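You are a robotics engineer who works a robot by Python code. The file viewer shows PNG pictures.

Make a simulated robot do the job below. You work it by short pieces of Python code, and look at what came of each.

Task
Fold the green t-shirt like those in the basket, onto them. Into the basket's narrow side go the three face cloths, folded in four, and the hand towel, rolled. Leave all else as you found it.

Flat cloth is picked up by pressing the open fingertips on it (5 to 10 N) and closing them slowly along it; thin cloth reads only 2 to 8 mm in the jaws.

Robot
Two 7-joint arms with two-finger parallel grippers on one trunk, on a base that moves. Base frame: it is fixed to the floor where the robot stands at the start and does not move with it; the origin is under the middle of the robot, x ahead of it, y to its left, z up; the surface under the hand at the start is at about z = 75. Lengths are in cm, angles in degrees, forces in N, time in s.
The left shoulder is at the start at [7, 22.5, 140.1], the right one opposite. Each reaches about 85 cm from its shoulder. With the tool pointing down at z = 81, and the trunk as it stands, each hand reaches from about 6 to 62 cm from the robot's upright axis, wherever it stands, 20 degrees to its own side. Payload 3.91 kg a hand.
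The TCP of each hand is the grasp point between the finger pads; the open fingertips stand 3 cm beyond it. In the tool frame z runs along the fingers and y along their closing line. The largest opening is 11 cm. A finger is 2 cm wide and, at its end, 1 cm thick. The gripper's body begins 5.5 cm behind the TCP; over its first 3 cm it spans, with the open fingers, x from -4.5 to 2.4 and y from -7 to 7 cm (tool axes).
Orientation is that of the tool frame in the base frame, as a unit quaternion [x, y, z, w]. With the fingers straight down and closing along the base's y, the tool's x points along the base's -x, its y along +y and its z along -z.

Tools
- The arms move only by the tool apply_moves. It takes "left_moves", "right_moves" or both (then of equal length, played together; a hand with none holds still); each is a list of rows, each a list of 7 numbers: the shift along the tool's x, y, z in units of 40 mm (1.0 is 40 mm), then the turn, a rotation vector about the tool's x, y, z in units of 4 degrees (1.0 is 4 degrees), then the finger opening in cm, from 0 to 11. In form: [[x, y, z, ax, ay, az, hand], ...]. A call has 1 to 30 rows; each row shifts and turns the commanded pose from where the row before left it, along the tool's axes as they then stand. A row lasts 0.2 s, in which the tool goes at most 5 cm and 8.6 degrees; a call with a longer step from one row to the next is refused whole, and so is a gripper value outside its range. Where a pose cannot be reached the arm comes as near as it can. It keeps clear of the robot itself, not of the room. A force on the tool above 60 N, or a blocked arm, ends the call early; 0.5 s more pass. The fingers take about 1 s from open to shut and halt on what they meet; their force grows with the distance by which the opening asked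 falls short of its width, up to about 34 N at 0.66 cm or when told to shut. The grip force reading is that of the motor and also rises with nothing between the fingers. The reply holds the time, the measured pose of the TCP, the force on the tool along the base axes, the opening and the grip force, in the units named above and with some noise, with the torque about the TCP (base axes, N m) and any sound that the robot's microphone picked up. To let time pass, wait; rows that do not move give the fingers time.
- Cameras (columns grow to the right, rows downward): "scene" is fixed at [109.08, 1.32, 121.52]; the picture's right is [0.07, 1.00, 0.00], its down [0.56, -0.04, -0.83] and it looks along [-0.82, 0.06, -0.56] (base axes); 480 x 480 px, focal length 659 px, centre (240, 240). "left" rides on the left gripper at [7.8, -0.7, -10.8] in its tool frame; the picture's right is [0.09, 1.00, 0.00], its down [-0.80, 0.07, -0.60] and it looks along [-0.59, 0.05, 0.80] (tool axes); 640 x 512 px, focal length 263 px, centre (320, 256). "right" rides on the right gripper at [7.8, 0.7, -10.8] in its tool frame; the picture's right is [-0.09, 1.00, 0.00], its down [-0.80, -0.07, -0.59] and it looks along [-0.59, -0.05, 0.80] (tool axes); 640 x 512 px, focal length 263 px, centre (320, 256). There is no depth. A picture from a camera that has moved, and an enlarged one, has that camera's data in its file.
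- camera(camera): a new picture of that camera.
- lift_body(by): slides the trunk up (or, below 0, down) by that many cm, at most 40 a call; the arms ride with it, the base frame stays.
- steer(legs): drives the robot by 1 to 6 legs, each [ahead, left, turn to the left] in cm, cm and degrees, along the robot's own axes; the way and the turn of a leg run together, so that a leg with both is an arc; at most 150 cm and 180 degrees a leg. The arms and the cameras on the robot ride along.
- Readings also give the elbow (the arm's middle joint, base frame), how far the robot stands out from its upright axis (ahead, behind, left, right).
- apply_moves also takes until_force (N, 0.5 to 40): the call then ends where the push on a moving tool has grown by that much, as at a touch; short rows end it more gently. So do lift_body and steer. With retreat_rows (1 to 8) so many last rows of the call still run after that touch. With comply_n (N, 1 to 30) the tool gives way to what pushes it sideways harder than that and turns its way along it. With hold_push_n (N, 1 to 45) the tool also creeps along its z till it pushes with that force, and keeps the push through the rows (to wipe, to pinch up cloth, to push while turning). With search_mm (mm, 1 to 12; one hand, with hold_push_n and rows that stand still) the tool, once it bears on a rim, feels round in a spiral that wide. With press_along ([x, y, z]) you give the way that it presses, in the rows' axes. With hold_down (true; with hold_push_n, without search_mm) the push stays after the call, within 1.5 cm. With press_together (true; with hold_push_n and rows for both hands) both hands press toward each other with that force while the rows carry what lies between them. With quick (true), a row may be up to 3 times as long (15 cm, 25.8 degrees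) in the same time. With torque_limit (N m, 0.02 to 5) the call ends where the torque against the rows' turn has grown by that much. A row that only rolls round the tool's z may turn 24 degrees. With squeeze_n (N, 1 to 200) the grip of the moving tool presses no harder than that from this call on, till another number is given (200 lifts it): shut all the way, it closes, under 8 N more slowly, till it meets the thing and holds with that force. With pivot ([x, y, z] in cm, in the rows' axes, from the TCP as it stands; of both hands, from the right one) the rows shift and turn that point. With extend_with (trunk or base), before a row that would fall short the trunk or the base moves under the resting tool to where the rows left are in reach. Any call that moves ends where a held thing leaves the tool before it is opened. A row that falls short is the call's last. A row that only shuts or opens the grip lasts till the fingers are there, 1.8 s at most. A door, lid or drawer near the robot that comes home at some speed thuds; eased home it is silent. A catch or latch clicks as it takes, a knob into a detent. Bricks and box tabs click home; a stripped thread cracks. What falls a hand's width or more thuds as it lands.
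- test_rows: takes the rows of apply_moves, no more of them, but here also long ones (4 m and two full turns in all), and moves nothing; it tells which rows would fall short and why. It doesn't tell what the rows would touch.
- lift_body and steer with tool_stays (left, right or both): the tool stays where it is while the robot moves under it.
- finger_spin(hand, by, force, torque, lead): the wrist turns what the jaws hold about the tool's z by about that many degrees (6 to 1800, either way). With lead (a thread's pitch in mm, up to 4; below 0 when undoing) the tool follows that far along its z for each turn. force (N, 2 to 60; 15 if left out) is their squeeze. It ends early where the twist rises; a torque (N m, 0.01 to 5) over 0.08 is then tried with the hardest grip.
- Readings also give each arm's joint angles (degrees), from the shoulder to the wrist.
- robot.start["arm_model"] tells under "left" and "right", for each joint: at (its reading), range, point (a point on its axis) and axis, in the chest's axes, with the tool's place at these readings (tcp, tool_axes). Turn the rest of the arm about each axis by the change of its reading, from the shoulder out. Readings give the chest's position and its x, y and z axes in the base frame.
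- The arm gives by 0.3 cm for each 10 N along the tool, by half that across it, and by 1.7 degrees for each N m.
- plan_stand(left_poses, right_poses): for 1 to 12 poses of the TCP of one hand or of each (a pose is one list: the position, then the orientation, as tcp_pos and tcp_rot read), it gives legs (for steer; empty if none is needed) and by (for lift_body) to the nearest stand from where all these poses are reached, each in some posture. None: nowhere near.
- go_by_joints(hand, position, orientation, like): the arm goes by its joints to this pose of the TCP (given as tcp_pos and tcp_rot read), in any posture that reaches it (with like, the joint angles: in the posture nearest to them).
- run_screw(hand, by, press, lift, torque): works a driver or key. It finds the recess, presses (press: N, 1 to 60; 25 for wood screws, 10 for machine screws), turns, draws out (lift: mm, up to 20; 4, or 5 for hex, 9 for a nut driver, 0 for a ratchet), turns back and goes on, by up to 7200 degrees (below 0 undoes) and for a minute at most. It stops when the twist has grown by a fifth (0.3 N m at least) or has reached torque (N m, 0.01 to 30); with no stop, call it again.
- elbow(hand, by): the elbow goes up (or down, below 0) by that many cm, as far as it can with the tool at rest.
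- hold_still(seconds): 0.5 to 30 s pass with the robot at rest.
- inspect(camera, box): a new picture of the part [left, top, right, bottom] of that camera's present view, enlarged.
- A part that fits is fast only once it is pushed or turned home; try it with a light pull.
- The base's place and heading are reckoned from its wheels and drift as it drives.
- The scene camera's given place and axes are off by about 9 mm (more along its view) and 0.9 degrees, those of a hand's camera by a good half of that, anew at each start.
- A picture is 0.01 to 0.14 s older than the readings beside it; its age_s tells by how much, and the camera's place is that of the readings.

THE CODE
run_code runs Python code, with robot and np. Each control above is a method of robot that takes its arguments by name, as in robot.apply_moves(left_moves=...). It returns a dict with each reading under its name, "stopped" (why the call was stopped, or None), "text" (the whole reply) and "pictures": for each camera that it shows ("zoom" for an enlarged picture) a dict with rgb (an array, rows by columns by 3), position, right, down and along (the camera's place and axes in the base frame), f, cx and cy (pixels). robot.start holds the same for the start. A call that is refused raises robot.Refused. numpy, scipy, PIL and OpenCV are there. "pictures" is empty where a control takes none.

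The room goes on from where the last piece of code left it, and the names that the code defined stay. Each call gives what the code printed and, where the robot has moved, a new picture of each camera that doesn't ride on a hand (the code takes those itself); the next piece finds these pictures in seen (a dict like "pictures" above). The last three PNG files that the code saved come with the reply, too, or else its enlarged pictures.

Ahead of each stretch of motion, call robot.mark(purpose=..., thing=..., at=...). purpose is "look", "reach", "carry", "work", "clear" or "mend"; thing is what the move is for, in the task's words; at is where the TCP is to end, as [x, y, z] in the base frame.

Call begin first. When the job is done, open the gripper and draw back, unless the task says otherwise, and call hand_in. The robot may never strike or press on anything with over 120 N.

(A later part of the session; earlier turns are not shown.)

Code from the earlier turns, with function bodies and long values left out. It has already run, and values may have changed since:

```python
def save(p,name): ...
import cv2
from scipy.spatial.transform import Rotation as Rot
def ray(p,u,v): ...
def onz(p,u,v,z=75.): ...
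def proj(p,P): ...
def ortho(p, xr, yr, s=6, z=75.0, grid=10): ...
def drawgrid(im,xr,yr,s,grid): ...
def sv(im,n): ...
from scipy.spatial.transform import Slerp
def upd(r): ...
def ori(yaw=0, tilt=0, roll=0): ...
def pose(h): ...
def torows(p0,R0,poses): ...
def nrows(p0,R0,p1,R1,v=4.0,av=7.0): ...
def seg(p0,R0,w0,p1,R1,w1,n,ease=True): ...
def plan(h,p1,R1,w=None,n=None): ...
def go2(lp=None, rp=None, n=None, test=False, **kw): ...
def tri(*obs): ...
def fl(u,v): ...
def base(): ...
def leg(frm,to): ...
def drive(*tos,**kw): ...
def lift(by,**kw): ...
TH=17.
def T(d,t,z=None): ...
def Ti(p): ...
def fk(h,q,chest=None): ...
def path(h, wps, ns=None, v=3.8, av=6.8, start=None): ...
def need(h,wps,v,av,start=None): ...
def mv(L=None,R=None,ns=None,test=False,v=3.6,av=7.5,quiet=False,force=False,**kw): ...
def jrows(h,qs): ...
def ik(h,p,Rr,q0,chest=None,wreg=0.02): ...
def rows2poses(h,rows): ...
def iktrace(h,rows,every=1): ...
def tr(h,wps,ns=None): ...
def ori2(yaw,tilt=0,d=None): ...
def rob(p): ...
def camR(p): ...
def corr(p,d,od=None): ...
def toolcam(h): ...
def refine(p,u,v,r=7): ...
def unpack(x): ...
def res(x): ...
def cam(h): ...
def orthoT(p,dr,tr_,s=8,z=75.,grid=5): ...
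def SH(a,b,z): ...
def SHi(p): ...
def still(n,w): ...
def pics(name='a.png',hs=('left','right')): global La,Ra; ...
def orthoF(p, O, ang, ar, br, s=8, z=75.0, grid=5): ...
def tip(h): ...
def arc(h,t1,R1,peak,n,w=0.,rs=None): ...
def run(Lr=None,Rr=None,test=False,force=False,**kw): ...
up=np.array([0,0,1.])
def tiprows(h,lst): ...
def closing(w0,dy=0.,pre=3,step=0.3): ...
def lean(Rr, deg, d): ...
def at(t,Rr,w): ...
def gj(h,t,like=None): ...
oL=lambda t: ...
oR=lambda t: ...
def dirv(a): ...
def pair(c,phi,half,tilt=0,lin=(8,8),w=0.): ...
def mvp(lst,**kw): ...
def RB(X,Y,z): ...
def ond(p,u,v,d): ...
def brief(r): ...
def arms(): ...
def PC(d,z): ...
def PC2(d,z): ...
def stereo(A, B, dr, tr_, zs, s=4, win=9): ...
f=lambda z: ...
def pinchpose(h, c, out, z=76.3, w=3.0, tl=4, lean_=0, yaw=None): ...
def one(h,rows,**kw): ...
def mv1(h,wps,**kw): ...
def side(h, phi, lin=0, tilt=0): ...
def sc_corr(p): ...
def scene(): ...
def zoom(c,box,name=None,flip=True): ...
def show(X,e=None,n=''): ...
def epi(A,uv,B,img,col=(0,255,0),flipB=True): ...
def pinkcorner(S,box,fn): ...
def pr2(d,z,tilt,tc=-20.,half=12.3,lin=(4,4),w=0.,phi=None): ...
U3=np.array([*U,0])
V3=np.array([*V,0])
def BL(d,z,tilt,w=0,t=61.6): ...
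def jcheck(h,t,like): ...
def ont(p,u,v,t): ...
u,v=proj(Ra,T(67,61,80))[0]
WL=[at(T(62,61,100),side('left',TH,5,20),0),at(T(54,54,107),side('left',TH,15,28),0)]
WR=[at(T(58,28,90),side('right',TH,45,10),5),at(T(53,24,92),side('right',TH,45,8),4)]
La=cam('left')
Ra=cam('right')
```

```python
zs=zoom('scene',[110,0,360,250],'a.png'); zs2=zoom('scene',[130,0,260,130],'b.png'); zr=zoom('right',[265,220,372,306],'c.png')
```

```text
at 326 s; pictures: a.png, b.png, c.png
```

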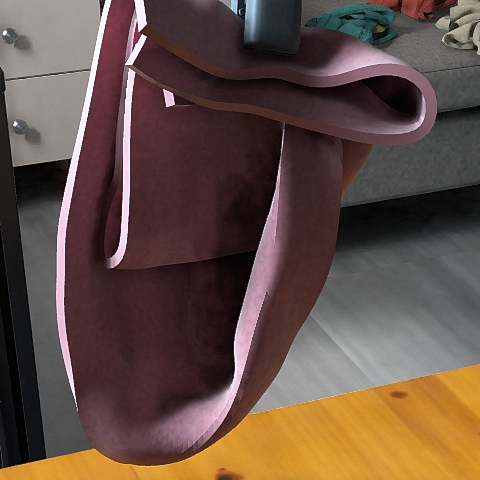

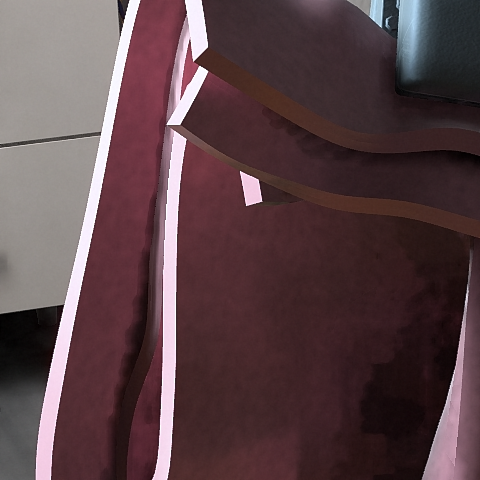

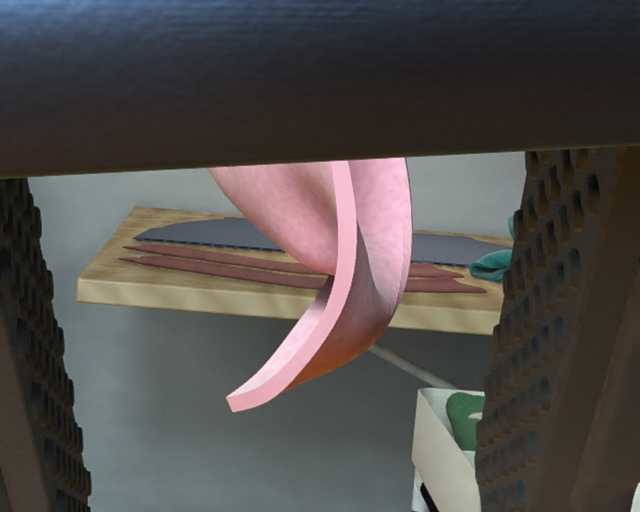

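```python
print([ont(zr,*fl(232,405),t) for t in(-15,-20,-25)])
zr0=zr
for t in(at(T(20,-30,88),side('right',TH,68,10),4),at(T(20,-30,88),side('right',TH,65,20),4),at(T(20,-30,88),side('right',TH,60,20),4)):
    if mv1('right',[t],test=True): mv1('right',[t]); break
Ra=cam('right'); sv(Ra['rgb'][::-1,::-1].copy(),'a.png'); zr=zoom('right',[210,110,430,286],'b.png')
```

```text
[array([ 21.93, -15.  ,  87.83]), array([ 21.79, -20.  ,  88.81]), array([ 21.64, -25.  ,  89.79])]
[4] every row is in reach
t=327.5 stop=None
 left p=[58.28, 4.47, 109.55] q=[0.597, 0.756, 0.116, 0.244] F=[0.0, 1.8, -0.6] w=0.95 gf=26.1 j=[-16.8, -6.1, -20.7, 128.9, 34.9, -82.7, -113.4]
 right p=[62.74, -15.08, 89.12] q=[0.693, -0.454, -0.404, -0.387] F=[5.7, -3.2, -1.3] w=4.02 gf=0.0 j=[15.7, 24.6, -27.6, 50.8, -71.9, 17.5, -32.0]
at 328 s; pictures: scene, a.png, b.png
```

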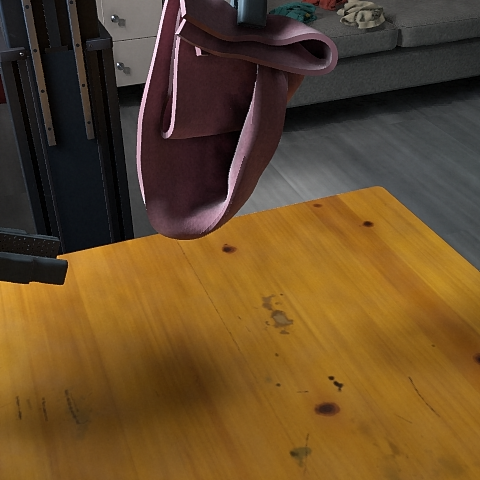

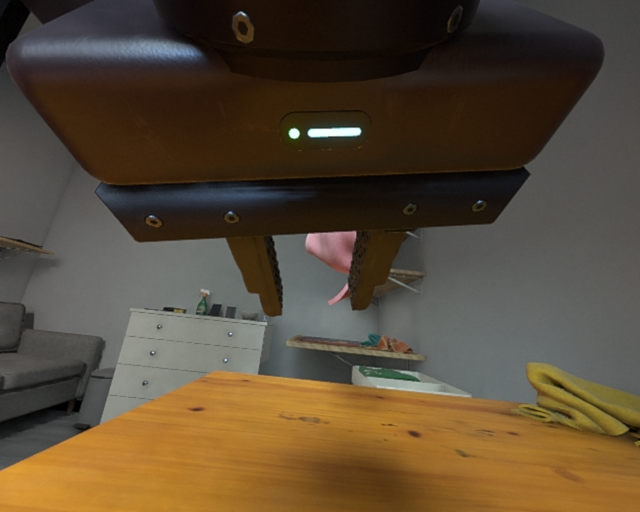

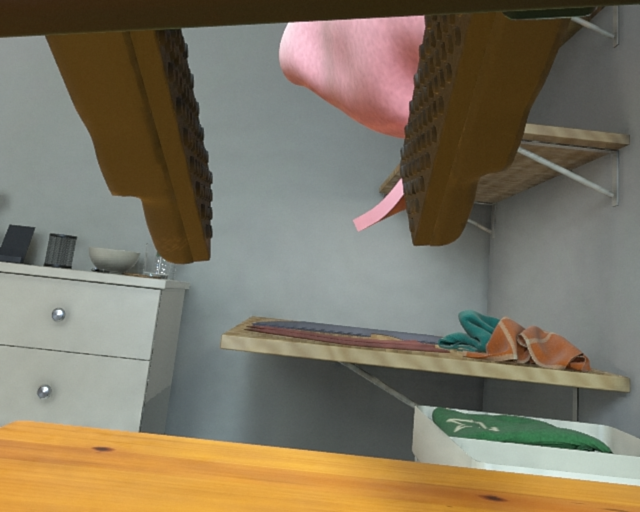

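```python
upd(robot.hold_still(seconds=1.5)); zr=zoom('right',[210,110,430,286],'b.png'); zs=zoom('scene',[110,130,260,280],'a.png')
X,e=tri((zr0,*fl(230,405)),(zr,*fl(356,226))); show(X,e)
im=zs['rgb'].copy()
for uv in((356,226),(380,209),(402,185)): epi(zr,fl(*uv),zs,im,flipB=False)
o,d=ray(zr,*fl(356,226))
for t in(-22,-20,-18,-16,-14):
    P_=ont(zr,*fl(356,226),t); uv=proj(zs,T(*P_))[0]; cv2.circle(im,(int(uv[0]),int(uv[1])),3,(255,0,0),-1); print(P_)
sv(im,'a.png')
```

```text
d,t,z= [ 21.8 -19.6  88.7] [3.3, 2.5]
[ 21.73 -22.    88.48]
[ 21.88 -20.    88.66]
[ 22.04 -18.    88.84]
[ 22.19 -16.    89.02]
[ 22.35 -14.    89.2 ]
at 330 s; pictures: scene, b.png, a.png
```

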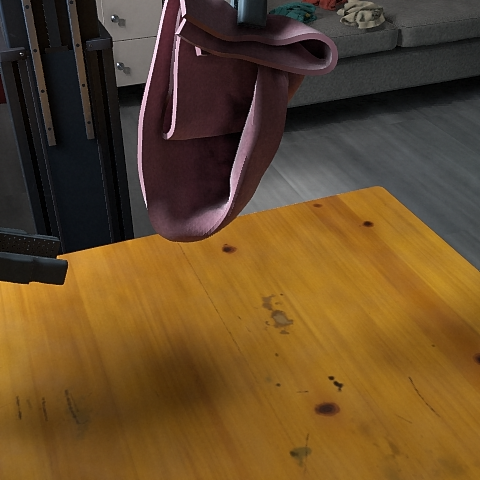

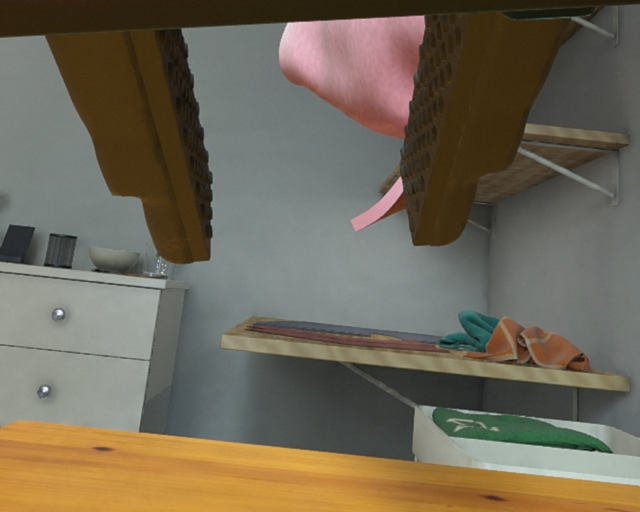

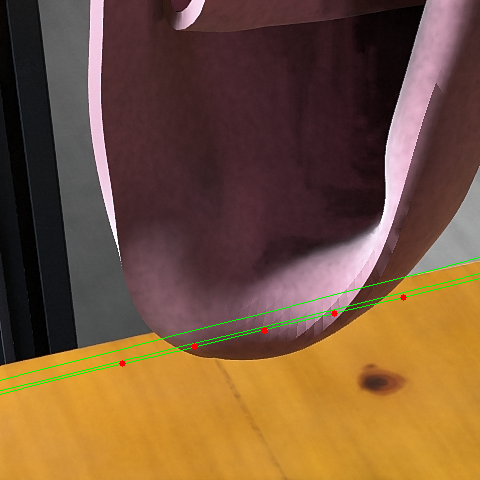

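```python
ORg=Rot.from_rotvec(V3*12,degrees=True)*side('right',TH,72,5); zd=ORg.apply([0,0,1]); print(ORg.apply([0,1,0]))
ORg=Rot.from_rotvec(V3*15,degrees=True)*side('right',TH,72,5)
yv=ORg.apply([0,1,0]); print('closing line (d,t,z)',yv@U3,yv@V3,yv[2])
if (yv@U3)*yv[2]>0: ORg=Rot.from_rotvec(-V3*15,degrees=True)*side('right',TH,72,5)
zd=ORg.apply([0,0,1]); yv=ORg.apply([0,1,0]); print('closing line (d,t,z)',yv@U3,yv@V3,yv[2],'z',zd@U3,zd@V3,zd[2])
G=T(22.9,-18.3,89.3)
W=[at(G-zd*5,ORg,4),at(G,ORg,4)]
if mv1('right',W,test=True,ns=[4,4]): mv1('right',W,ns=[4,4])
zr=zoom('right',[240,130,400,258],'b.png'); zs=zoom('scene',[110,130,260,280],'a.png')
```

```text
[-0.95 -0.29  0.12]
closing line (d,t,z) -0.984807753012208 3.6403723355260165e-17 0.17364817766693036
closing line (d,t,z) -0.984807753012208 3.6403723355260165e-17 0.17364817766693036 z -0.0536602379413216 0.9510565162951536 -0.30432233187297797
[4, 4] every row is in reach
t=332.8 stop=None
 left p=[58.27, 4.53, 109.54] q=[0.597, 0.756, 0.116, 0.244] F=[-1.5, 1.4, -0.5] w=0.95 gf=26.6 j=[-16.8, -6.0, -20.8, 128.9, 34.9, -82.7, -113.4]
 right p=[62.47, -3.03, 90.21] q=[0.616, -0.52, -0.514, -0.293] F=[7.0, -2.3, -2.4] w=4.02 gf=0.1 j=[33.3, 11.3, -50.2, 32.2, -66.3, 30.2, -8.8]
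at 333 s; pictures: scene, b.png, a.png
```

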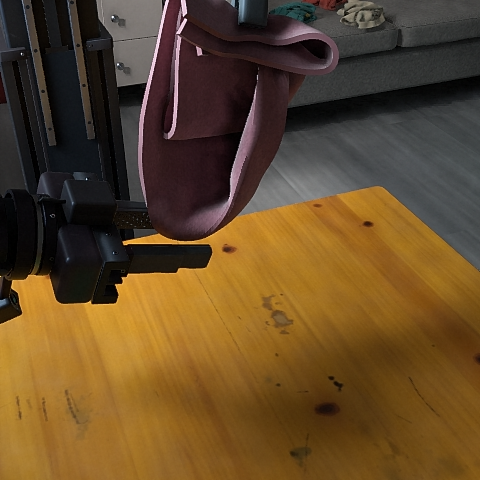

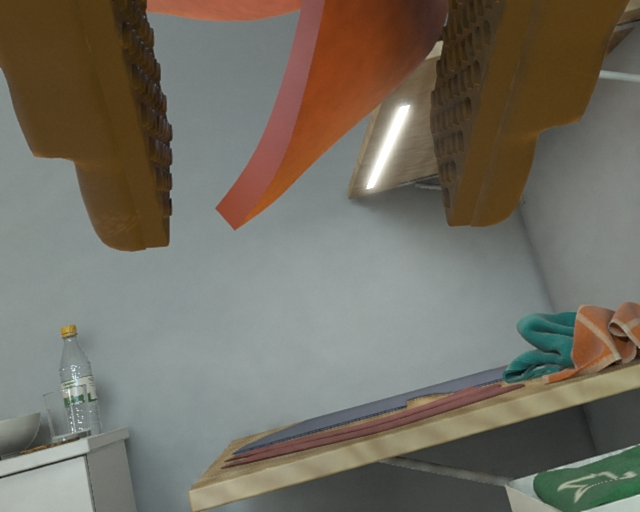

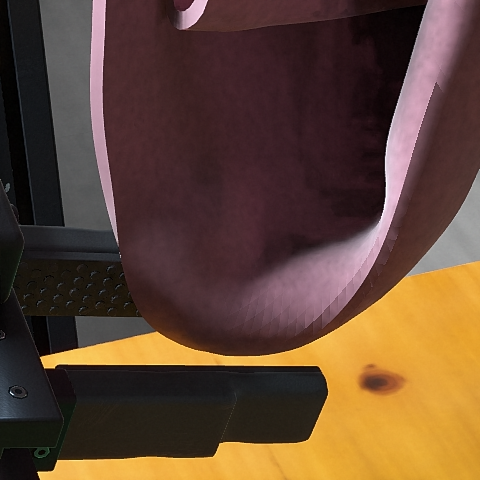

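```python
r=one('right',still(3,0.),squeeze_n=30); zr=zoom('right',[240,130,400,258],'b.png')
```

```text
t=334.8 stop=None
 left p=[58.26, 4.51, 109.55] q=[0.597, 0.756, 0.116, 0.244] F=[-1.5, 1.6, -0.5] w=0.95 gf=26.5 j=[-16.8, -6.0, -20.8, 128.9, 34.9, -82.7, -113.4]
 right p=[62.41, -3.02, 90.25] q=[0.617, -0.519, -0.514, -0.293] F=[5.6, -3.1, -2.4] w=0.29 gf=33.6 j=[33.0, 11.4, -49.9, 32.8, -66.2, 29.8, -8.7]
at 335 s; pictures: scene, b.png
```

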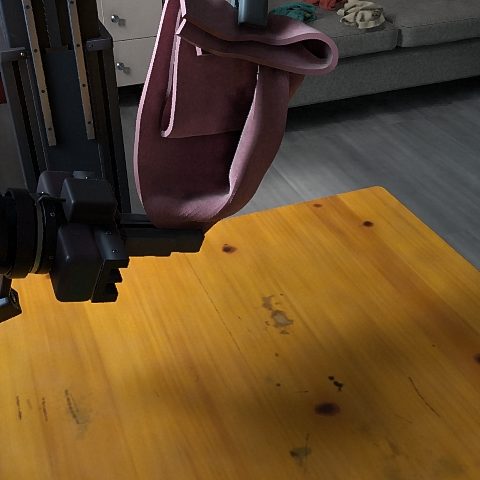

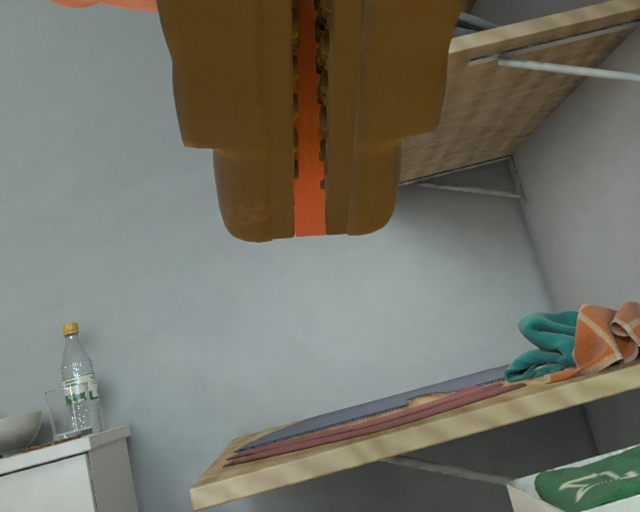

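```python
WR=[at(T(22,-23,96),side('right',TH,50,15),0),at(T(21.5,-24,105),side('right',TH,25,25),0),at(T(21.5,-24,107),side('right',TH,20,27),0),at(T(21,-23,113),side('right',TH,12,32),0)]
WL=[at(T(22.5,-10,105),side('left',TH,20,22),0),at(T(22,-7,101),side('left',TH,30,15),0),at(T(22,-6,100),side('left',TH,33,14),4.5),at(T(21,1,94),side('left',TH,52,10),4.5)]
ns=[4,5,3,5]
if mv(WL,WR,test=True,ns=ns): mv(WL,WR,ns=ns)
upd(robot.hold_still(seconds=3.0)); arms(); La=cam('left');Ra=cam('right'); sv(np.hstack([La['rgb'][::-1,::-1],Ra['rgb'][::-1,::-1]]),'a.png')
```

```text
[4, 5, 3, 5] left hand would fall short: row 5, 12, 13, 14, 15, 16, 17 (row 5: the arm would meet the robot's body; short by 1.1 cm and 2.0 degrees; another posture of the arm reaches the last pose; with extend_with the robot looks for a place from which the rows are in reach)
left [[-20.0, -4.0, 114], [5.0, -10.0, 124], [12.0, -8.0, 126], [15.0, -9.0, 121]] tip [ 22.61 -13.49] 107.0
right [[3.0, -49.0, 119], [25.0, -44.0, 101], [24.0, -39.0, 96], [23.0, -34.0, 94]] tip [ 22.85 -18.29] 89.3
at 338 s; pictures: scene, a.png
```

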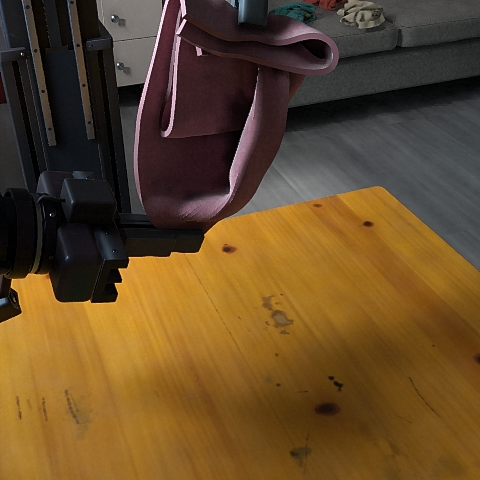

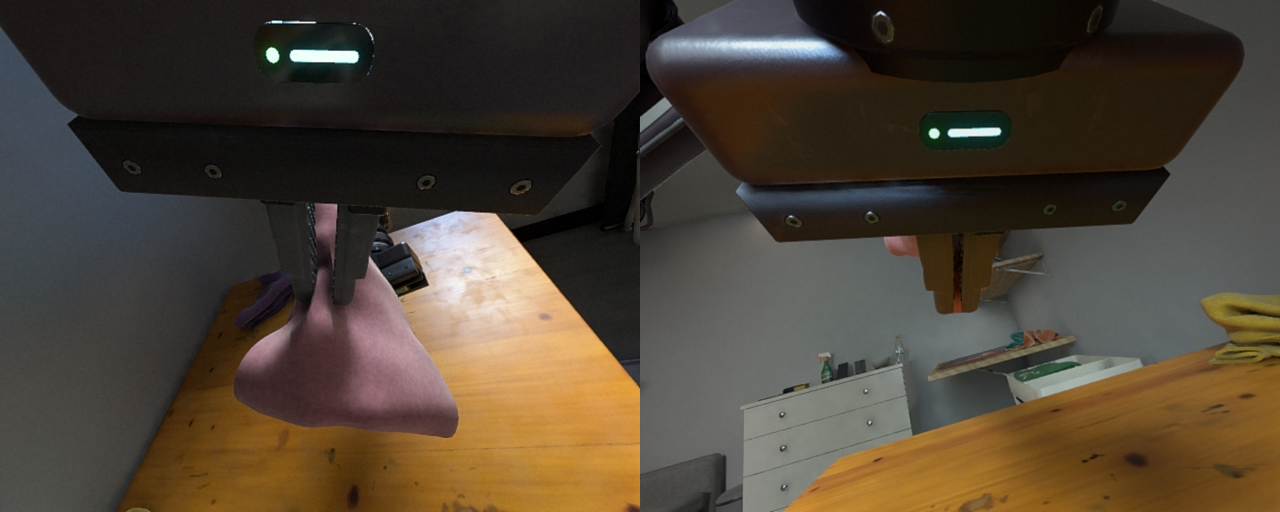

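```python
okk=False
for ta,tb,tc,dd in((32,32,25,2),(38,38,30,3),(35,30,20,5),(42,42,35,4)):
    WL=[at(T(22.5+dd*.5,-11,105),side('left',TH,20,ta),0),at(T(22+dd,-8,101),side('left',TH,30,tb),0),at(T(22+dd,-7,100),side('left',TH,33,tb),4.5),at(T(21+dd,0,94),side('left',TH,50,tc),4.5)]
    if mv(WL,WR,test=True,ns=ns): okk=True; break
if okk:
    mv(WL,WR,ns=ns); upd(robot.hold_still(seconds=3.0)); arms(); La=cam('left');Ra=cam('right'); sv(np.hstack([La['rgb'][::-1,::-1],Ra['rgb'][::-1,::-1]]),'a.png')
```

```text
[4, 5, 3, 5] left hand would fall short: row 1, 2, 3, 4, 5, 6, 7, 8, 9, 10, 11, 12, 13, 14, 15, 16, 17 (row 1: the arm would meet the robot's body; short by 0.6 cm and 1.0 degrees; another posture of the arm reaches the last pose; with extend_with the robot looks for a place from which the rows are in reach)
[4, 5, 3, 5] left hand would fall short: row 1, 2, 3, 4, 5, 6, 7, 8, 9, 10, 11, 12, 13, 14, 15, 16, 17 (row 1: the arm would meet the robot's body; short by 0.6 cm and 2.0 degrees; another posture of the arm reaches the last pose; with extend_with the robot looks for a place from which the rows are in reach)
[4, 5, 3, 5] left hand would fall short: row 1, 2, 3, 4, 5, 6, 7, 8, 9, 10, 11, 12, 13, 14, 15, 16, 17 (row 1: the arm would meet the robot's body; short by 0.7 cm and 2.0 degrees; another posture of the arm reaches the last pose; with extend_with the robot looks for a place from which the rows are in reach)
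[4, 5, 3, 5] left hand would fall short: row 1, 2, 3, 4, 5, 6, 7, 8, 9, 10, 11, 12, 13, 14, 15, 16, 17 (row 1: the arm would meet the robot's body; short by 0.8 cm and 3.0 degrees; another posture of the arm reaches the last pose; with extend_with the robot looks for a place from which the rows are in reach)
at 338 s; pictures: scene
```

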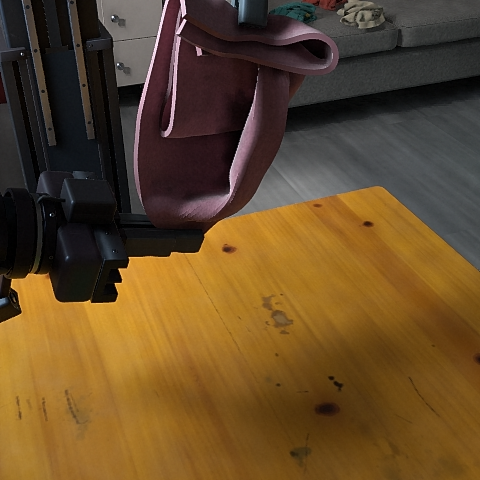

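```python
r=upd(robot.elbow(hand='left',by=4)); brief(r); arms()
WL=[at(T(22.5,-10,105),side('left',TH,20,24),0),at(T(22,-7,101),side('left',TH,30,18),0),at(T(22,-6,100),side('left',TH,33,16),4.5),at(T(21,1,94),side('left',TH,52,10),4.5)]
if mv(WL,WR,test=True,ns=ns):
    mv(WL,WR,ns=ns); upd(robot.hold_still(seconds=3.0)); arms(); La=cam('left');Ra=cam('right'); sv(np.hstack([La['rgb'][::-1,::-1],Ra['rgb'][::-1,::-1]]),'a.png')
```

```text
t=338.3 stop=None
 left p=[58.28, 4.52, 109.54] q=[0.597, 0.756, 0.116, 0.244] F=[-1.5, 1.5, -0.6] w=0.95 gf=26.2 j=[-16.8, -6.0, -20.8, 128.9, 34.9, -82.7, -113.4]
 right p=[62.43, -3.03, 90.23] q=[0.617, -0.519, -0.514, -0.293] F=[5.6, -3.1, -2.5] w=0.29 gf=33.9 j=[33.0, 11.4, -49.9, 32.8, -66.2, 29.8, -8.7]
left [[-20.0, -4.0, 114], [5.0, -10.0, 124], [12.0, -8.0, 126], [15.0, -9.0, 121]] tip [ 22.61 -13.49] 107.0
right [[3.0, -49.0, 119], [25.0, -44.0, 101], [24.0, -39.0, 96], [23.0, -34.0, 94]] tip [ 22.85 -18.29] 89.3
[4, 5, 3, 5] left hand would fall short: row 3, 4, 5, 6, 7, 8, 9, 10, 13, 14, 15, 16, 17 (row 3: the arm would meet the robot's body; short by 1.0 cm and 2.0 degrees; another posture of the arm reaches the last pose; with extend_with the robot looks for a place from which the rows are in reach)
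at 338 s; pictures: scene
```

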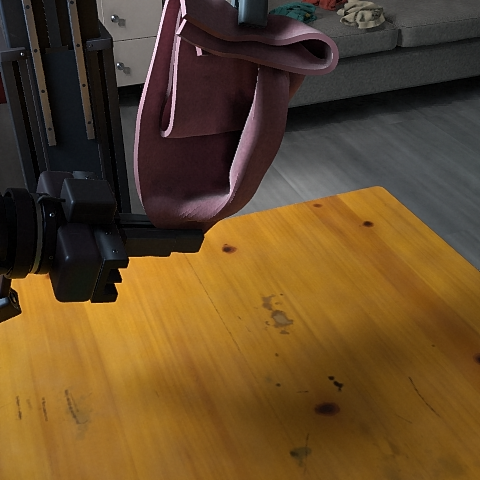

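```python
best=None
for dd in(4,7):
  for ta,tb,tc in((15,8,3),(20,12,5),(10,0,0)):
    WL=[at(T(22.5+dd*.6,-11,104),side('left',TH,20,ta),0),at(T(22+dd,-7,100),side('left',TH,30,tb),0),at(T(22+dd,-6,99),side('left',TH,33,tb),4.5),at(T(21+dd*.7,1,94),side('left',TH,50,tc),4.5)]
    WR=[at(T(22+dd*.4,-23,96),side('right',TH,50,15),0),at(T(21.5+dd*.6,-24,104),side('right',TH,25,25),0),at(T(21.5+dd*.6,-24,106),side('right',TH,20,27),0),at(T(23,-22,113),side('right',TH,12,32),0)]
    if mv(WL,WR,test=True,ns=ns): best=(WL,WR); break
  if best: break
if best:
    mv(*best,ns=ns); upd(robot.hold_still(seconds=3.0)); arms(); La=cam('left');Ra=cam('right'); sv(np.hstack([La['rgb'][::-1,::-1],Ra['rgb'][::-1,::-1]]),'a.png')
```

```text
[4, 5, 3, 5] left hand would fall short: row 13, 14, 15, 16, 17 (row 13: the arm would meet the robot's body; short by 0.7 cm and 2.0 degrees; another posture of the arm reaches the last pose; with extend_with the robot looks for a place from which the rows are in reach)
[4, 5, 3, 5] left hand would fall short: row 10, 11, 12, 13, 14, 15, 16, 17 (row 10: the arm would meet the robot's body; short by 0.3 cm and 1.0 degrees; another posture of the arm reaches the last pose; with extend_with the robot looks for a place from which the rows are in reach)
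[4, 5, 3, 5] left hand would fall short: row 12, 13, 14, 15, 16, 17 (row 12: the arm would meet the robot's body; short by 0.6 cm and 1.0 degrees; another posture of the arm reaches the last pose; with extend_with the robot looks for a place from which the rows are in reach)
[4, 5, 3, 5] left hand would fall short: row 13, 14, 15, 16, 17 (row 13: the arm would meet the robot's body; short by 0.5 cm and 2.0 degrees; another posture of the arm reaches the last pose; with extend_with the robot looks for a place from which the rows are in reach)
[4, 5, 3, 5] left hand would fall short: row 6, 7, 12, 13, 14, 15, 16, 17 (row 6: the arm would meet the robot's body; short by 1.2 cm and 2.0 degrees; another posture of the arm reaches the last pose; with extend_with the robot looks for a place from which the rows are in reach)
[4, 5, 3, 5] left hand would fall short: row 13, 14, 15, 16, 17 (row 13: the arm would meet the robot's body; short by 0.5 cm and 2.0 degrees; another posture of the arm reaches the last pose; with extend_with the robot looks for a place from which the rows are in reach)
at 338 s; pictures: scene
```

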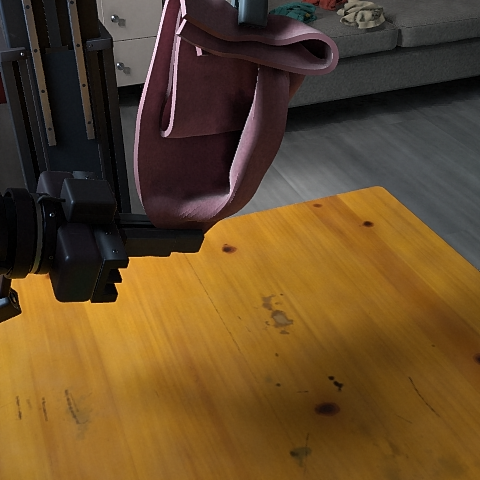

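```python
dd=4
WR=[at(T(22+dd*.4,-23,96),side('right',TH,50,15),0),at(T(21.5+dd*.6,-24,104),side('right',TH,25,25),0),at(T(21.5+dd*.6,-24,106),side('right',TH,20,27),0),at(T(23,-22,113),side('right',TH,12,32),0)]
for last in(at(T(28,-2,93),side('left',TH,36,6),4.5),at(T(28,-1,95),side('left',TH,30,5),4.5),at(T(28,0,96),side('left',TH,22,5),4.5)):
    WL=[at(T(22.5+dd*.6,-11,104),side('left',TH,20,15),0),at(T(22+dd,-7,100),side('left',TH,30,8),0),at(T(22+dd,-6,99),side('left',TH,33,8),4.5),last]
    if mv(WL,WR,test=True,ns=ns):
        mv(WL,WR,ns=ns); upd(robot.hold_still(seconds=3.0)); arms(); La=cam('left');Ra=cam('right'); sv(np.hstack([La['rgb'][::-1,::-1],Ra['rgb'][::-1,::-1]]),'a.png'); break
```

```text
[4, 5, 3, 5] left hand would fall short: row 14, 15, 16, 17 (row 14: the arm would meet the robot's body; short by 0.4 cm and 0.0 degrees; another posture of the arm reaches the last pose; with extend_with the robot looks for a place from which the rows are in reach)
[4, 5, 3, 5] every row is in reach
t=343.7 stop=None
 left p=[60.68, 19.02, 97.58] q=[0.583, 0.768, -0.118, 0.236] F=[-2.0, 0.8, -2.4] w=4.51 gf=0.0 j=[17.0, -10.0, 18.1, 81.2, 66.3, -107.6, -171.2]
 right p=[61.38, -4.79, 115.5] q=[0.787, -0.546, 0.081, -0.277] F=[1.6, 0.9, -0.1] w=0.29 gf=34.3 j=[74.1, 26.2, -83.6, 121.7, -83.7, -44.3, 84.7]
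left [[-3.0, -5.0, 115], [25.0, 3.0, 116], [26.0, 10.0, 114], [26.0, 7.0, 109]] tip [28.03 -1.09] 95.0
right [[13.0, -57.0, 136], [13.0, -28.0, 139], [11.0, -27.0, 131], [14.0, -25.0, 127]] tip [ 23.04 -21.94] 113.0
at 348 s; pictures: scene, a.png
```

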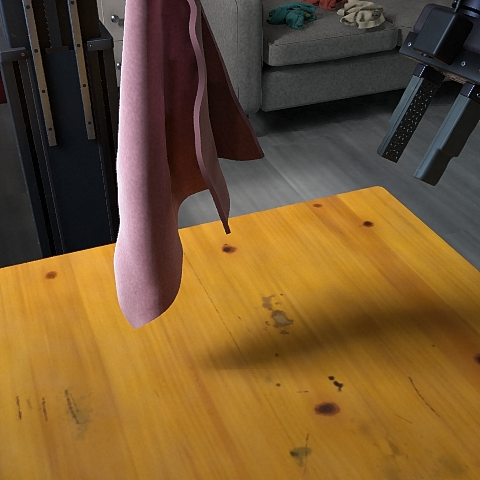

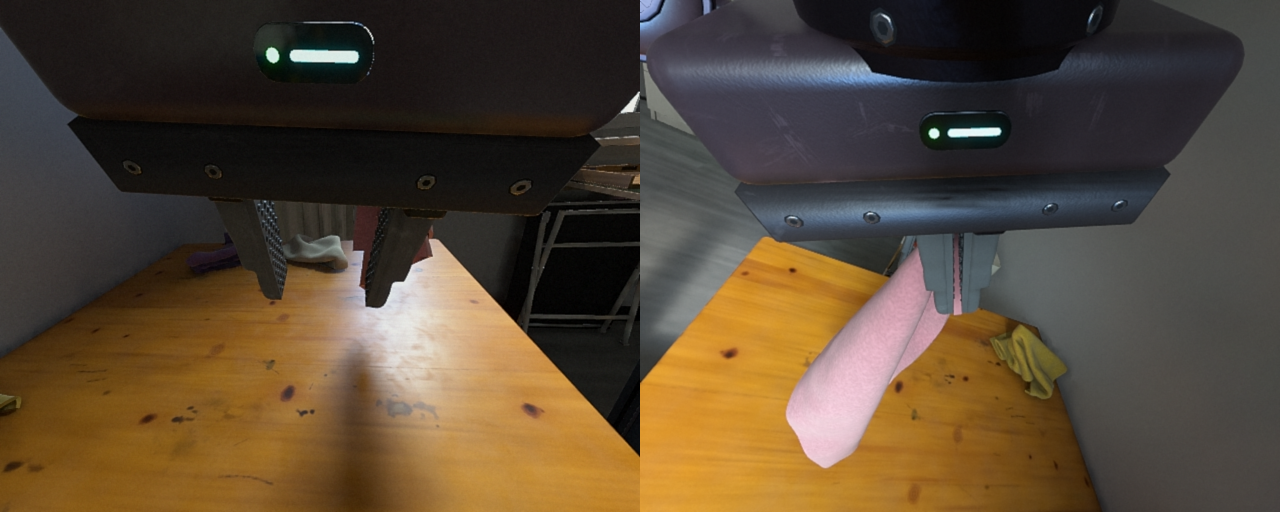

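```python
Sa=scene(); o,d=ray(Sa,263,157); d=d/np.linalg.norm(d)
ss=np.linspace(40,70,301); dist=np.linalg.norm(o+ss[:,None]*d-tip('right'),axis=1)
for i in np.nonzero(np.diff(np.sign(dist-25.7)))[0]: show(o+ss[i]*d)
La=cam('left'); 
for uv in((432,256),): 
    X,e=tri((Sa,263,157),(La,*fl(*uv))); show(X,e)
zoom('right',[270,130,400,234],'b.png')
t=at(T(18,-2,93),side('left',TH,58,5),4); q1=jcheck('left',t,[19.8,41.9,-25.4,55.5,-75,15.9,-22.8])
```

```text
d,t,z= [16.3 -8.9 92. ] None
 d,t,z= [ 19.1 -10.   93.2] [3.3, 3.5]
[  5.92  44.16 -19.23  71.76 -75.43  17.5  -17.02] 0.04812936173559853 0.07725940591070979
[np.float64(28.0), np.float64(-1.0), np.float64(95.0)] [np.float64(-3.0), np.float64(-5.0), np.float64(115.0)] [np.float64(26.0), np.float64(10.0), np.float64(114.0)]
[np.float64(31.0), np.float64(11.0), np.float64(93.0)] [np.float64(-4.0), np.float64(0.0), np.float64(115.0)] [np.float64(29.0), np.float64(11.0), np.float64(115.0)]
[np.float64(39.0), np.float64(17.0), np.float64(95.0)] [np.float64(-5.0), np.float64(5.0), np.float64(115.0)] [np.float64(30.0), np.float64(11.0), np.float64(114.0)]
[np.float64(45.0), np.float64(15.0), np.float64(97.0)] [np.float64(-6.0), np.float64(9.0), np.float64(115.0)] [np.float64(30.0), np.float64(11.0), np.float64(112.0)]
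[np.float64(44.0), np.float64(7.0), np.float64(95.0)] [np.float64(-7.0), np.float64(13.0), np.float64(117.0)] [np.float64(28.0), np.float64(11.0), np.float64(109.0)]
[np.float64(33.0), np.float64(-0.0), np.float64(92.0)] [np.float64(-8.0), np.float64(17.0), np.float64(119.0)] [np.float64(23.0), np.float64(13.0), np.float64(106.0)]
[np.float64(18.0), np.float64(-2.0), np.float64(93.0)] [np.float64(-9.0), np.float64(21.0), np.float64(121.0)] [np.float64(17.0), np.float64(17.0), np.float64(105.0)]
at 351 s; pictures: b.png
```

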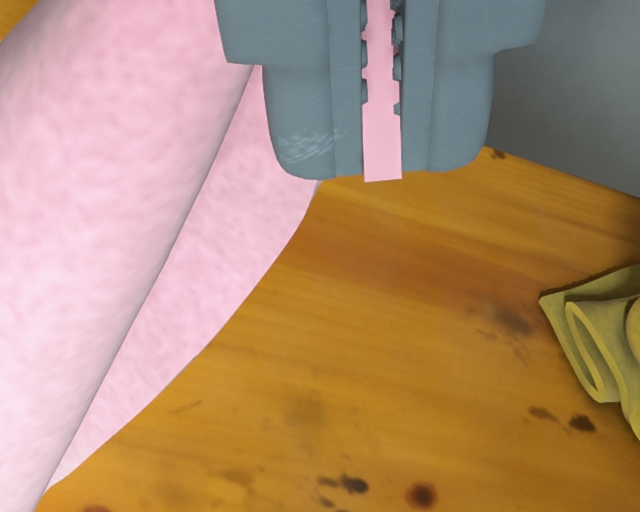

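```python
t=at(T(19,-2,95),side('left',TH,58,5),4); q1,_,_=ik('left',t[0],t[1],q1)
gj('left',t,q1); upd(robot.hold_still(seconds=1.0))
zl=zoom('left',[210,100,430,290],'a.png'); zs=zoom('scene',[170,60,310,200],'b.png')
```

```text
t=358.6 stop=None
 left p=[52.11, 16.61, 96.58] q=[0.537, 0.689, -0.257, 0.413] F=[0.6, 2.0, -1.3] w=4.51 gf=0.2 j=[6.5, 48.0, -21.6, 76.9, -72.6, 20.3, -11.7]
 right p=[61.39, -4.76, 115.52] q=[0.787, -0.546, 0.08, -0.277] F=[1.2, 0.0, 0.5] w=0.29 gf=34.4 j=[74.0, 26.4, -83.6, 121.6, -83.5, -44.3, 84.4]
[19.1, 28.8, 122.9] [62.9, -40.0, 135.7]
at 360 s; pictures: scene, a.png, b.png
```

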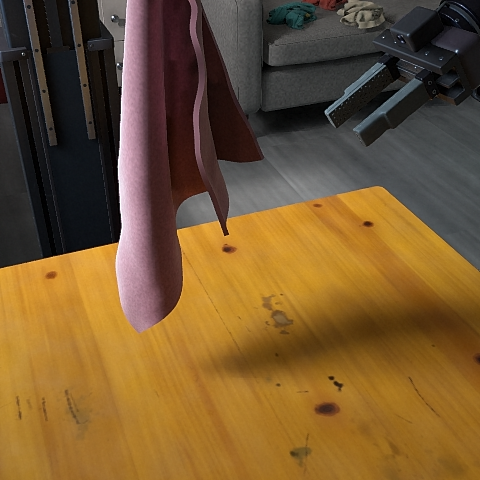

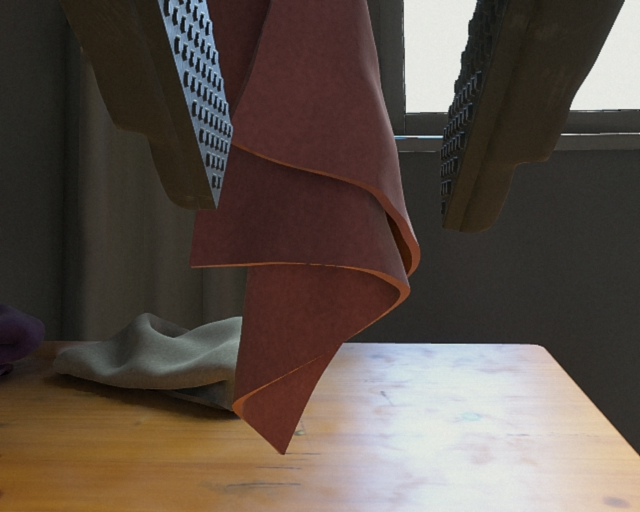

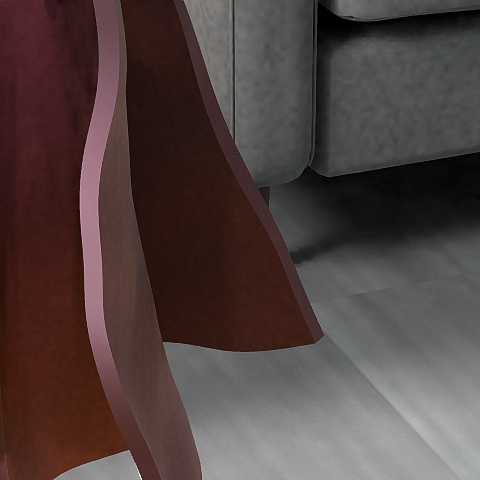

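```python
Sa=scene()
X,e=tri((zs,320,340),(zl,*fl(232,145))); show(X,e,'upper'); print(np.linalg.norm(X-tip('right')))
X2,e=tri((Sa,227,235),(zl,*fl(192,267))); show(X2,e,'lower'); print(np.linalg.norm(X2-tip('right')))
im=zl['rgb'][::-1,::-1].copy()
for uv in((320,340),(240,352),(165,343),(265,210),(215,110),(182,5)): epi(zs,uv,zl,im)
sv(im,'a.png')
```

```text
upper d,t,z= [ 23.  -11.8  95.7] [4.8, 3.3]
20.059261111985755
lower d,t,z= [ 25.5 -16.1  90.6] [2.6, 5.5]
23.236927108843744
at 360 s; pictures: a.png
```

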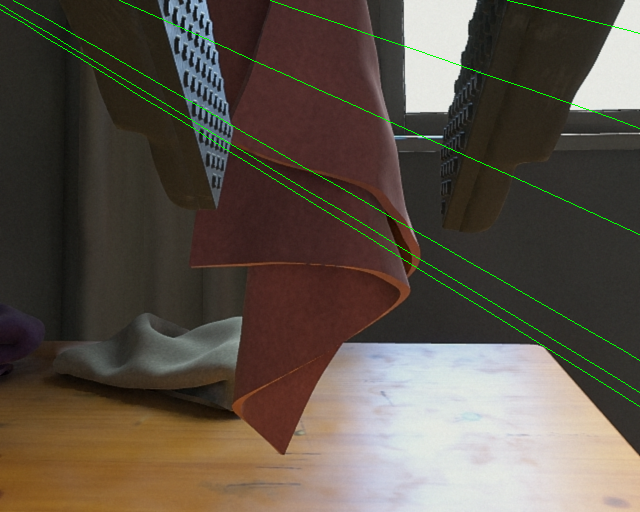

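```python
pr_,Rr_=pose('right'); Rz=lambda a:Rot.from_euler('z',a,degrees=True)
WR=[at(T(28,-21,113),Rz(60)*Rr_,0)]; WL=[at(T(25,-5,98),side('left',TH-25,58,0),3)]
if mv(WL,WR,test=True,ns=[12]):
    mv(WL,WR,ns=[12]); upd(robot.hold_still(seconds=4.0)); arms()
    zl=zoom('left',[210,100,430,290],'a.png'); zs=zoom('scene',[100,60,300,260],'b.png')
```

```text
[12] every row is in reach
t=363.2 stop=None
 left p=[60.14, 15.59, 99.49] q=[0.66, 0.573, -0.366, 0.319] F=[-0.4, 1.0, -0.8] w=3.11 gf=0.1 j=[63.7, 29.8, -96.2, 37.2, -83.6, 55.9, -28.3]
 right p=[67.51, -3.23, 115.48] q=[0.954, -0.081, -0.067, -0.28] F=[2.7, -0.3, -0.5] w=0.29 gf=34.3 j=[78.6, 37.8, -85.1, 102.1, -58.0, 2.0, -2.2]
left [[11.0, 13.0, 131], [36.0, 11.0, 117], [33.0, 12.0, 110], [31.0, 8.0, 107]] tip [25.19 -4.98] 97.9
right [[11.0, -62.0, 138], [25.0, -37.0, 138], [26.0, -33.0, 131], [26.0, -30.0, 127]] tip [ 28.08 -21.2 ] 113.0
at 367 s; pictures: scene, a.png, b.png
```

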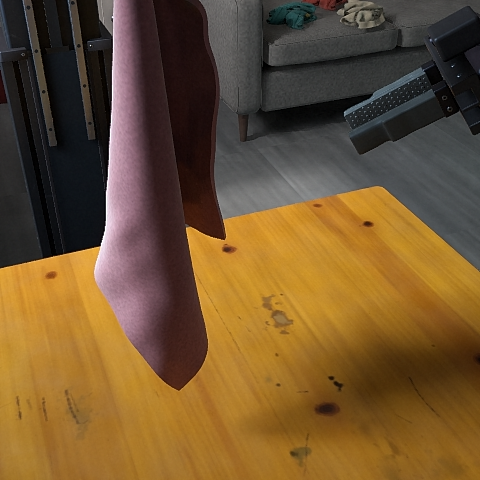

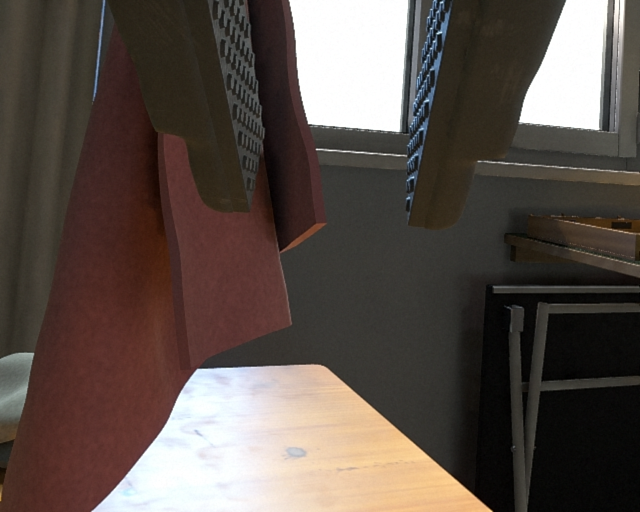

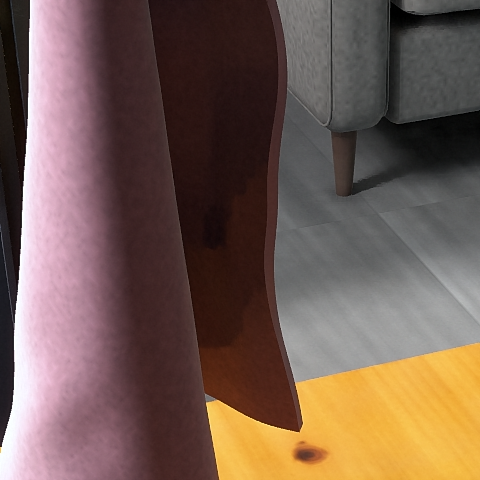

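```python
print([ont(zl,*fl(320,224),t) for t in(-14,-15,-16,-17)]); zl0=zl
Sa=scene(); X2,e=tri((zs,299,430),(zl,*fl(186,368))); show(X2,e,'lower')
B=T(*ont(zl,*fl(320,224),-16))
OLg=side('left',TH-22,62,0); zd=OLg.apply([0,0,1])
G=B+up*1.4+zd*2.0
W=[at(G-zd*6,OLg,2.6)]
if mv1('left',W,test=True,ns=[5]): mv1('left',W,ns=[5])
upd(robot.hold_still(seconds=1.0)); zl=zoom('left',[240,130,400,258],'a.png')
```

```text
[array([ 21.63, -14.  ,  95.87]), array([ 21.22, -15.  ,  95.75]), array([ 20.81, -16.  ,  95.63]), array([ 20.4 , -17.  ,  95.51])]
lower d,t,z= [ 25.5 -16.3  90.3] [6.6, 7.3]
[5] every row is in reach
t=369.8 stop=None
 left p=[59.15, 7.19, 100.42] q=[0.63, 0.582, -0.379, 0.347] F=[-1.0, 2.0, -2.0] w=2.51 gf=0.0 j=[53.0, 40.3, -79.7, 66.3, -67.1, 42.9, -2.5]
 right p=[67.52, -3.24, 115.48] q=[0.954, -0.081, -0.067, -0.28] F=[3.1, -0.7, 0.0] w=0.29 gf=34.2 j=[78.5, 37.8, -85.2, 102.0, -57.9, 2.0, -2.3]
at 371 s; pictures: scene, a.png
```

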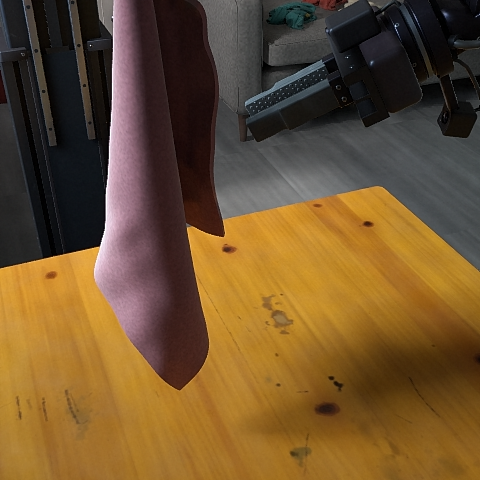

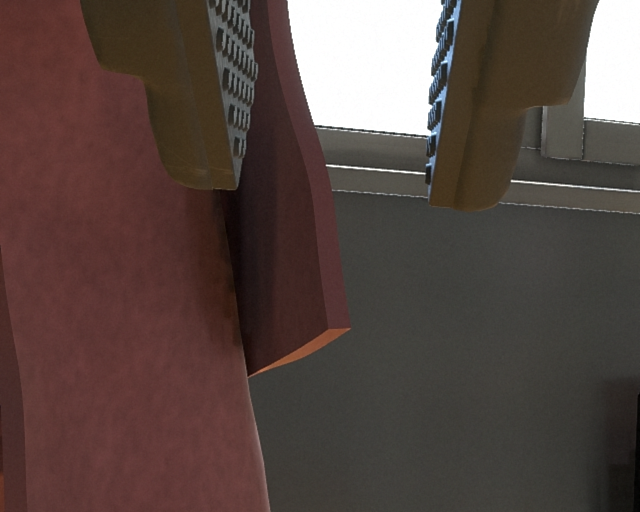

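```python
X,e=tri((zl0,*fl(320,224)),(zl,*fl(340,329))); show(X,e); p,Rr=pose('left'); print(Rr.inv().apply(X-p)); zl1=zl
r=one('left',[[0,0,.5,0,0,0,2.6],[0,0,.5,0,0,0,2.6],[0,0,0,0,0,0,2.6]])
zl=zoom('left',[240,130,400,258],'a.png')
```

```text
d,t,z= [ 18.2 -22.3  94.8] [2.0, 4.0]
[-1.13  0.   13.85]
t=371.7 stop=None
 left p=[58.92, 3.63, 98.52] q=[0.63, 0.582, -0.38, 0.347] F=[-0.7, 0.4, -1.7] w=2.51 gf=0.0 j=[49.5, 37.5, -78.4, 67.3, -63.4, 39.2, 0.0]
 right p=[67.53, -3.25, 115.48] q=[0.954, -0.081, -0.067, -0.28] F=[3.6, -0.3, 0.1] w=0.29 gf=33.6 j=[78.5, 37.8, -85.2, 102.0, -57.9, 2.0, -2.3]
at 372 s; pictures: scene, a.png
```

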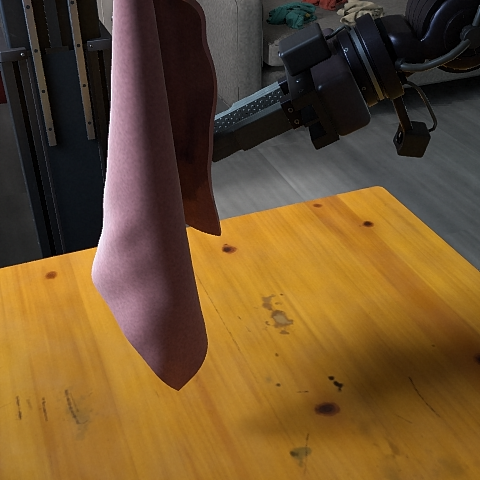

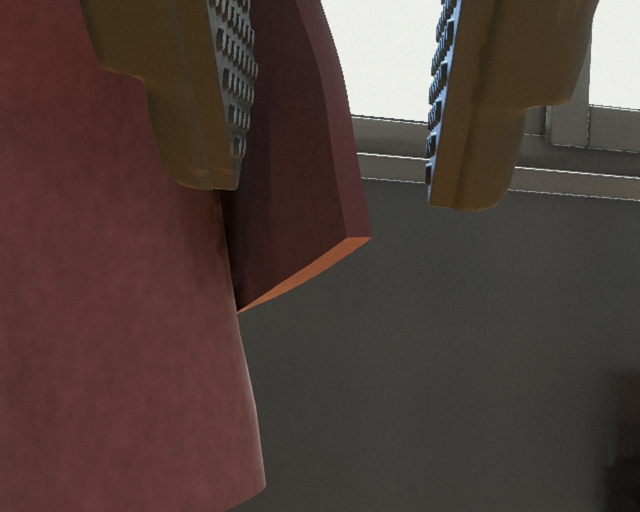

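```python
X,e=tri((zl1,*fl(340,329)),(zl,*fl(359,237))); show(X,e); p,Rr=pose('left'); Bt=Rr.inv().apply(X-p); print(Bt)
X2,e=tri((zl1,*fl(248,376)),(zl,*fl(238,312))); print(Rr.inv().apply(X2-p))
```

```text
d,t,z= [ 20.3 -16.   95.8] [6.2, 7.6]
[ 1.22 -0.35  3.51]
[0.52 1.74 8.91]
at 372 s; pictures: none, as the robot has not moved
```

```python
r=one('left',[[0,0,1.5/4,0,0,0,2.6],[0,0,1.2/4,0,0,0,2.6],[0,0,0,0,0,0,2.6],[0,0,0,0,0,0,0],[0,0,0,0,0,0,0]],squeeze_n=30)
zl=zoom('left',[240,130,400,258],'a.png'); arms()
```

```text
t=374.0 stop=None
 left p=[58.66, 1.21, 97.25] q=[0.632, 0.581, -0.378, 0.348] F=[-2.1, 2.2, -0.8] w=0.27 gf=33.6 j=[47.4, 35.5, -77.9, 67.8, -60.9, 36.6, 1.1]
 right p=[67.53, -3.26, 115.48] q=[0.954, -0.081, -0.067, -0.281] F=[3.5, -0.2, 0.1] w=0.29 gf=34.5 j=[78.5, 37.7, -85.2, 102.0, -57.9, 2.0, -2.3]
left [[6.0, 16.0, 126], [28.0, 3.0, 113], [27.0, -0.0, 106], [25.0, -5.0, 104]] tip [ 19.67 -18.45] 95.8
right [[11.0, -62.0, 138], [25.0, -37.0, 138], [26.0, -33.0, 131], [26.0, -30.0, 127]] tip [ 28.07 -21.22] 113.0
at 374 s; pictures: scene, a.png
```

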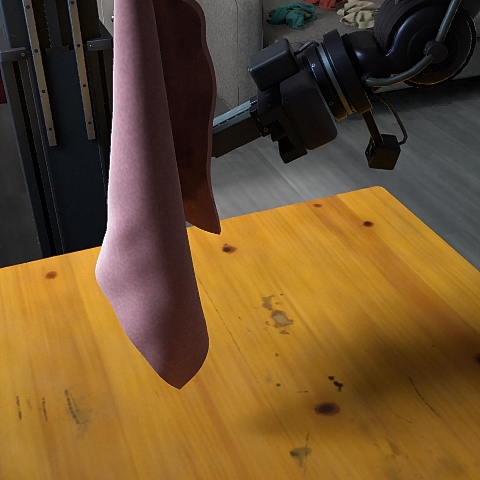

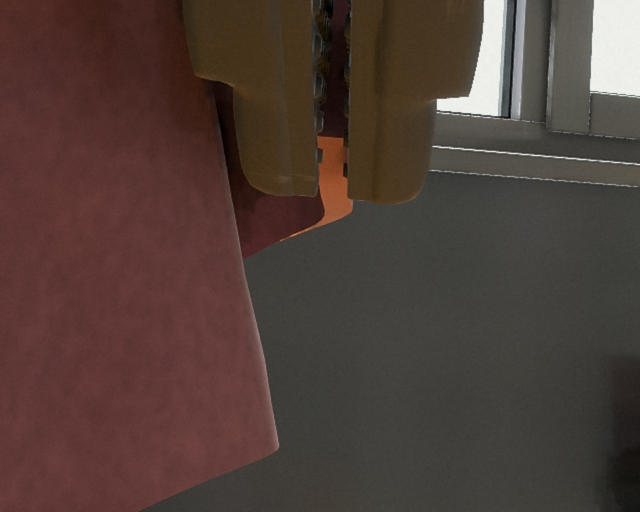

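```python
def spread(c1,half,oL1,oR1,n=3):
    tl_,tr_=tip('left'),tip('right'); c0=(tl_+tr_)/2; v0=(tl_-tr_)/2; h0=np.linalg.norm(v0); v0/=h0; v1=V3
    sl=Slerp([0,1],Rot.concatenate([pose('left')[1],oL1])); sr=Slerp([0,1],Rot.concatenate([pose('right')[1],oR1]))
    om=np.arccos(v0@v1); WL=[];WR=[]
    for s in np.arange(1,n+1)/n:
        v=(np.sin((1-s)*om)*v0+np.sin(s*om)*v1)/np.sin(om); c=c0+(c1-c0)*s; h=h0+(half-h0)*s
        WL.append(at(c+v*h,sl(s),0)); WR.append(at(c-v*h,sr(s),0))
    return WL,WR
WL,WR=spread(T(25,-20,104),12.1,side('left',TH,4,20),side('right',TH,28,20))
if mv(WL,WR,test=True,av=6): mv(WL,WR,av=6)
upd(robot.hold_still(seconds=1.0)); arms(); pics()
```

```text
[4, 4, 4] every row is in reach
t=377.4 stop=None
 left p=[59.48, 10.04, 106.83] q=[0.592, 0.786, 0.119, 0.13] F=[-0.6, -1.9, -1.3] w=0.27 gf=34.9 j=[54.6, 49.0, -71.4, 115.6, -75.4, -39.5, 54.2]
 right p=[67.05, -14.63, 106.39] q=[0.794, -0.534, -0.089, -0.277] F=[1.6, 2.5, -0.1] w=0.28 gf=34.1 j=[59.3, 59.1, -84.5, 115.5, -41.5, -16.6, 34.9]
left [[4.0, 21.0, 131], [19.0, -3.0, 131], [17.0, -6.0, 125], [19.0, -7.0, 120]] tip [25.03 -7.94] 104.0
right [[1.0, -70.0, 135], [17.0, -47.0, 128], [18.0, -42.0, 122], [20.0, -40.0, 118]] tip [ 24.93 -32.14] 103.9
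at 379 s; pictures: scene, a.png
```

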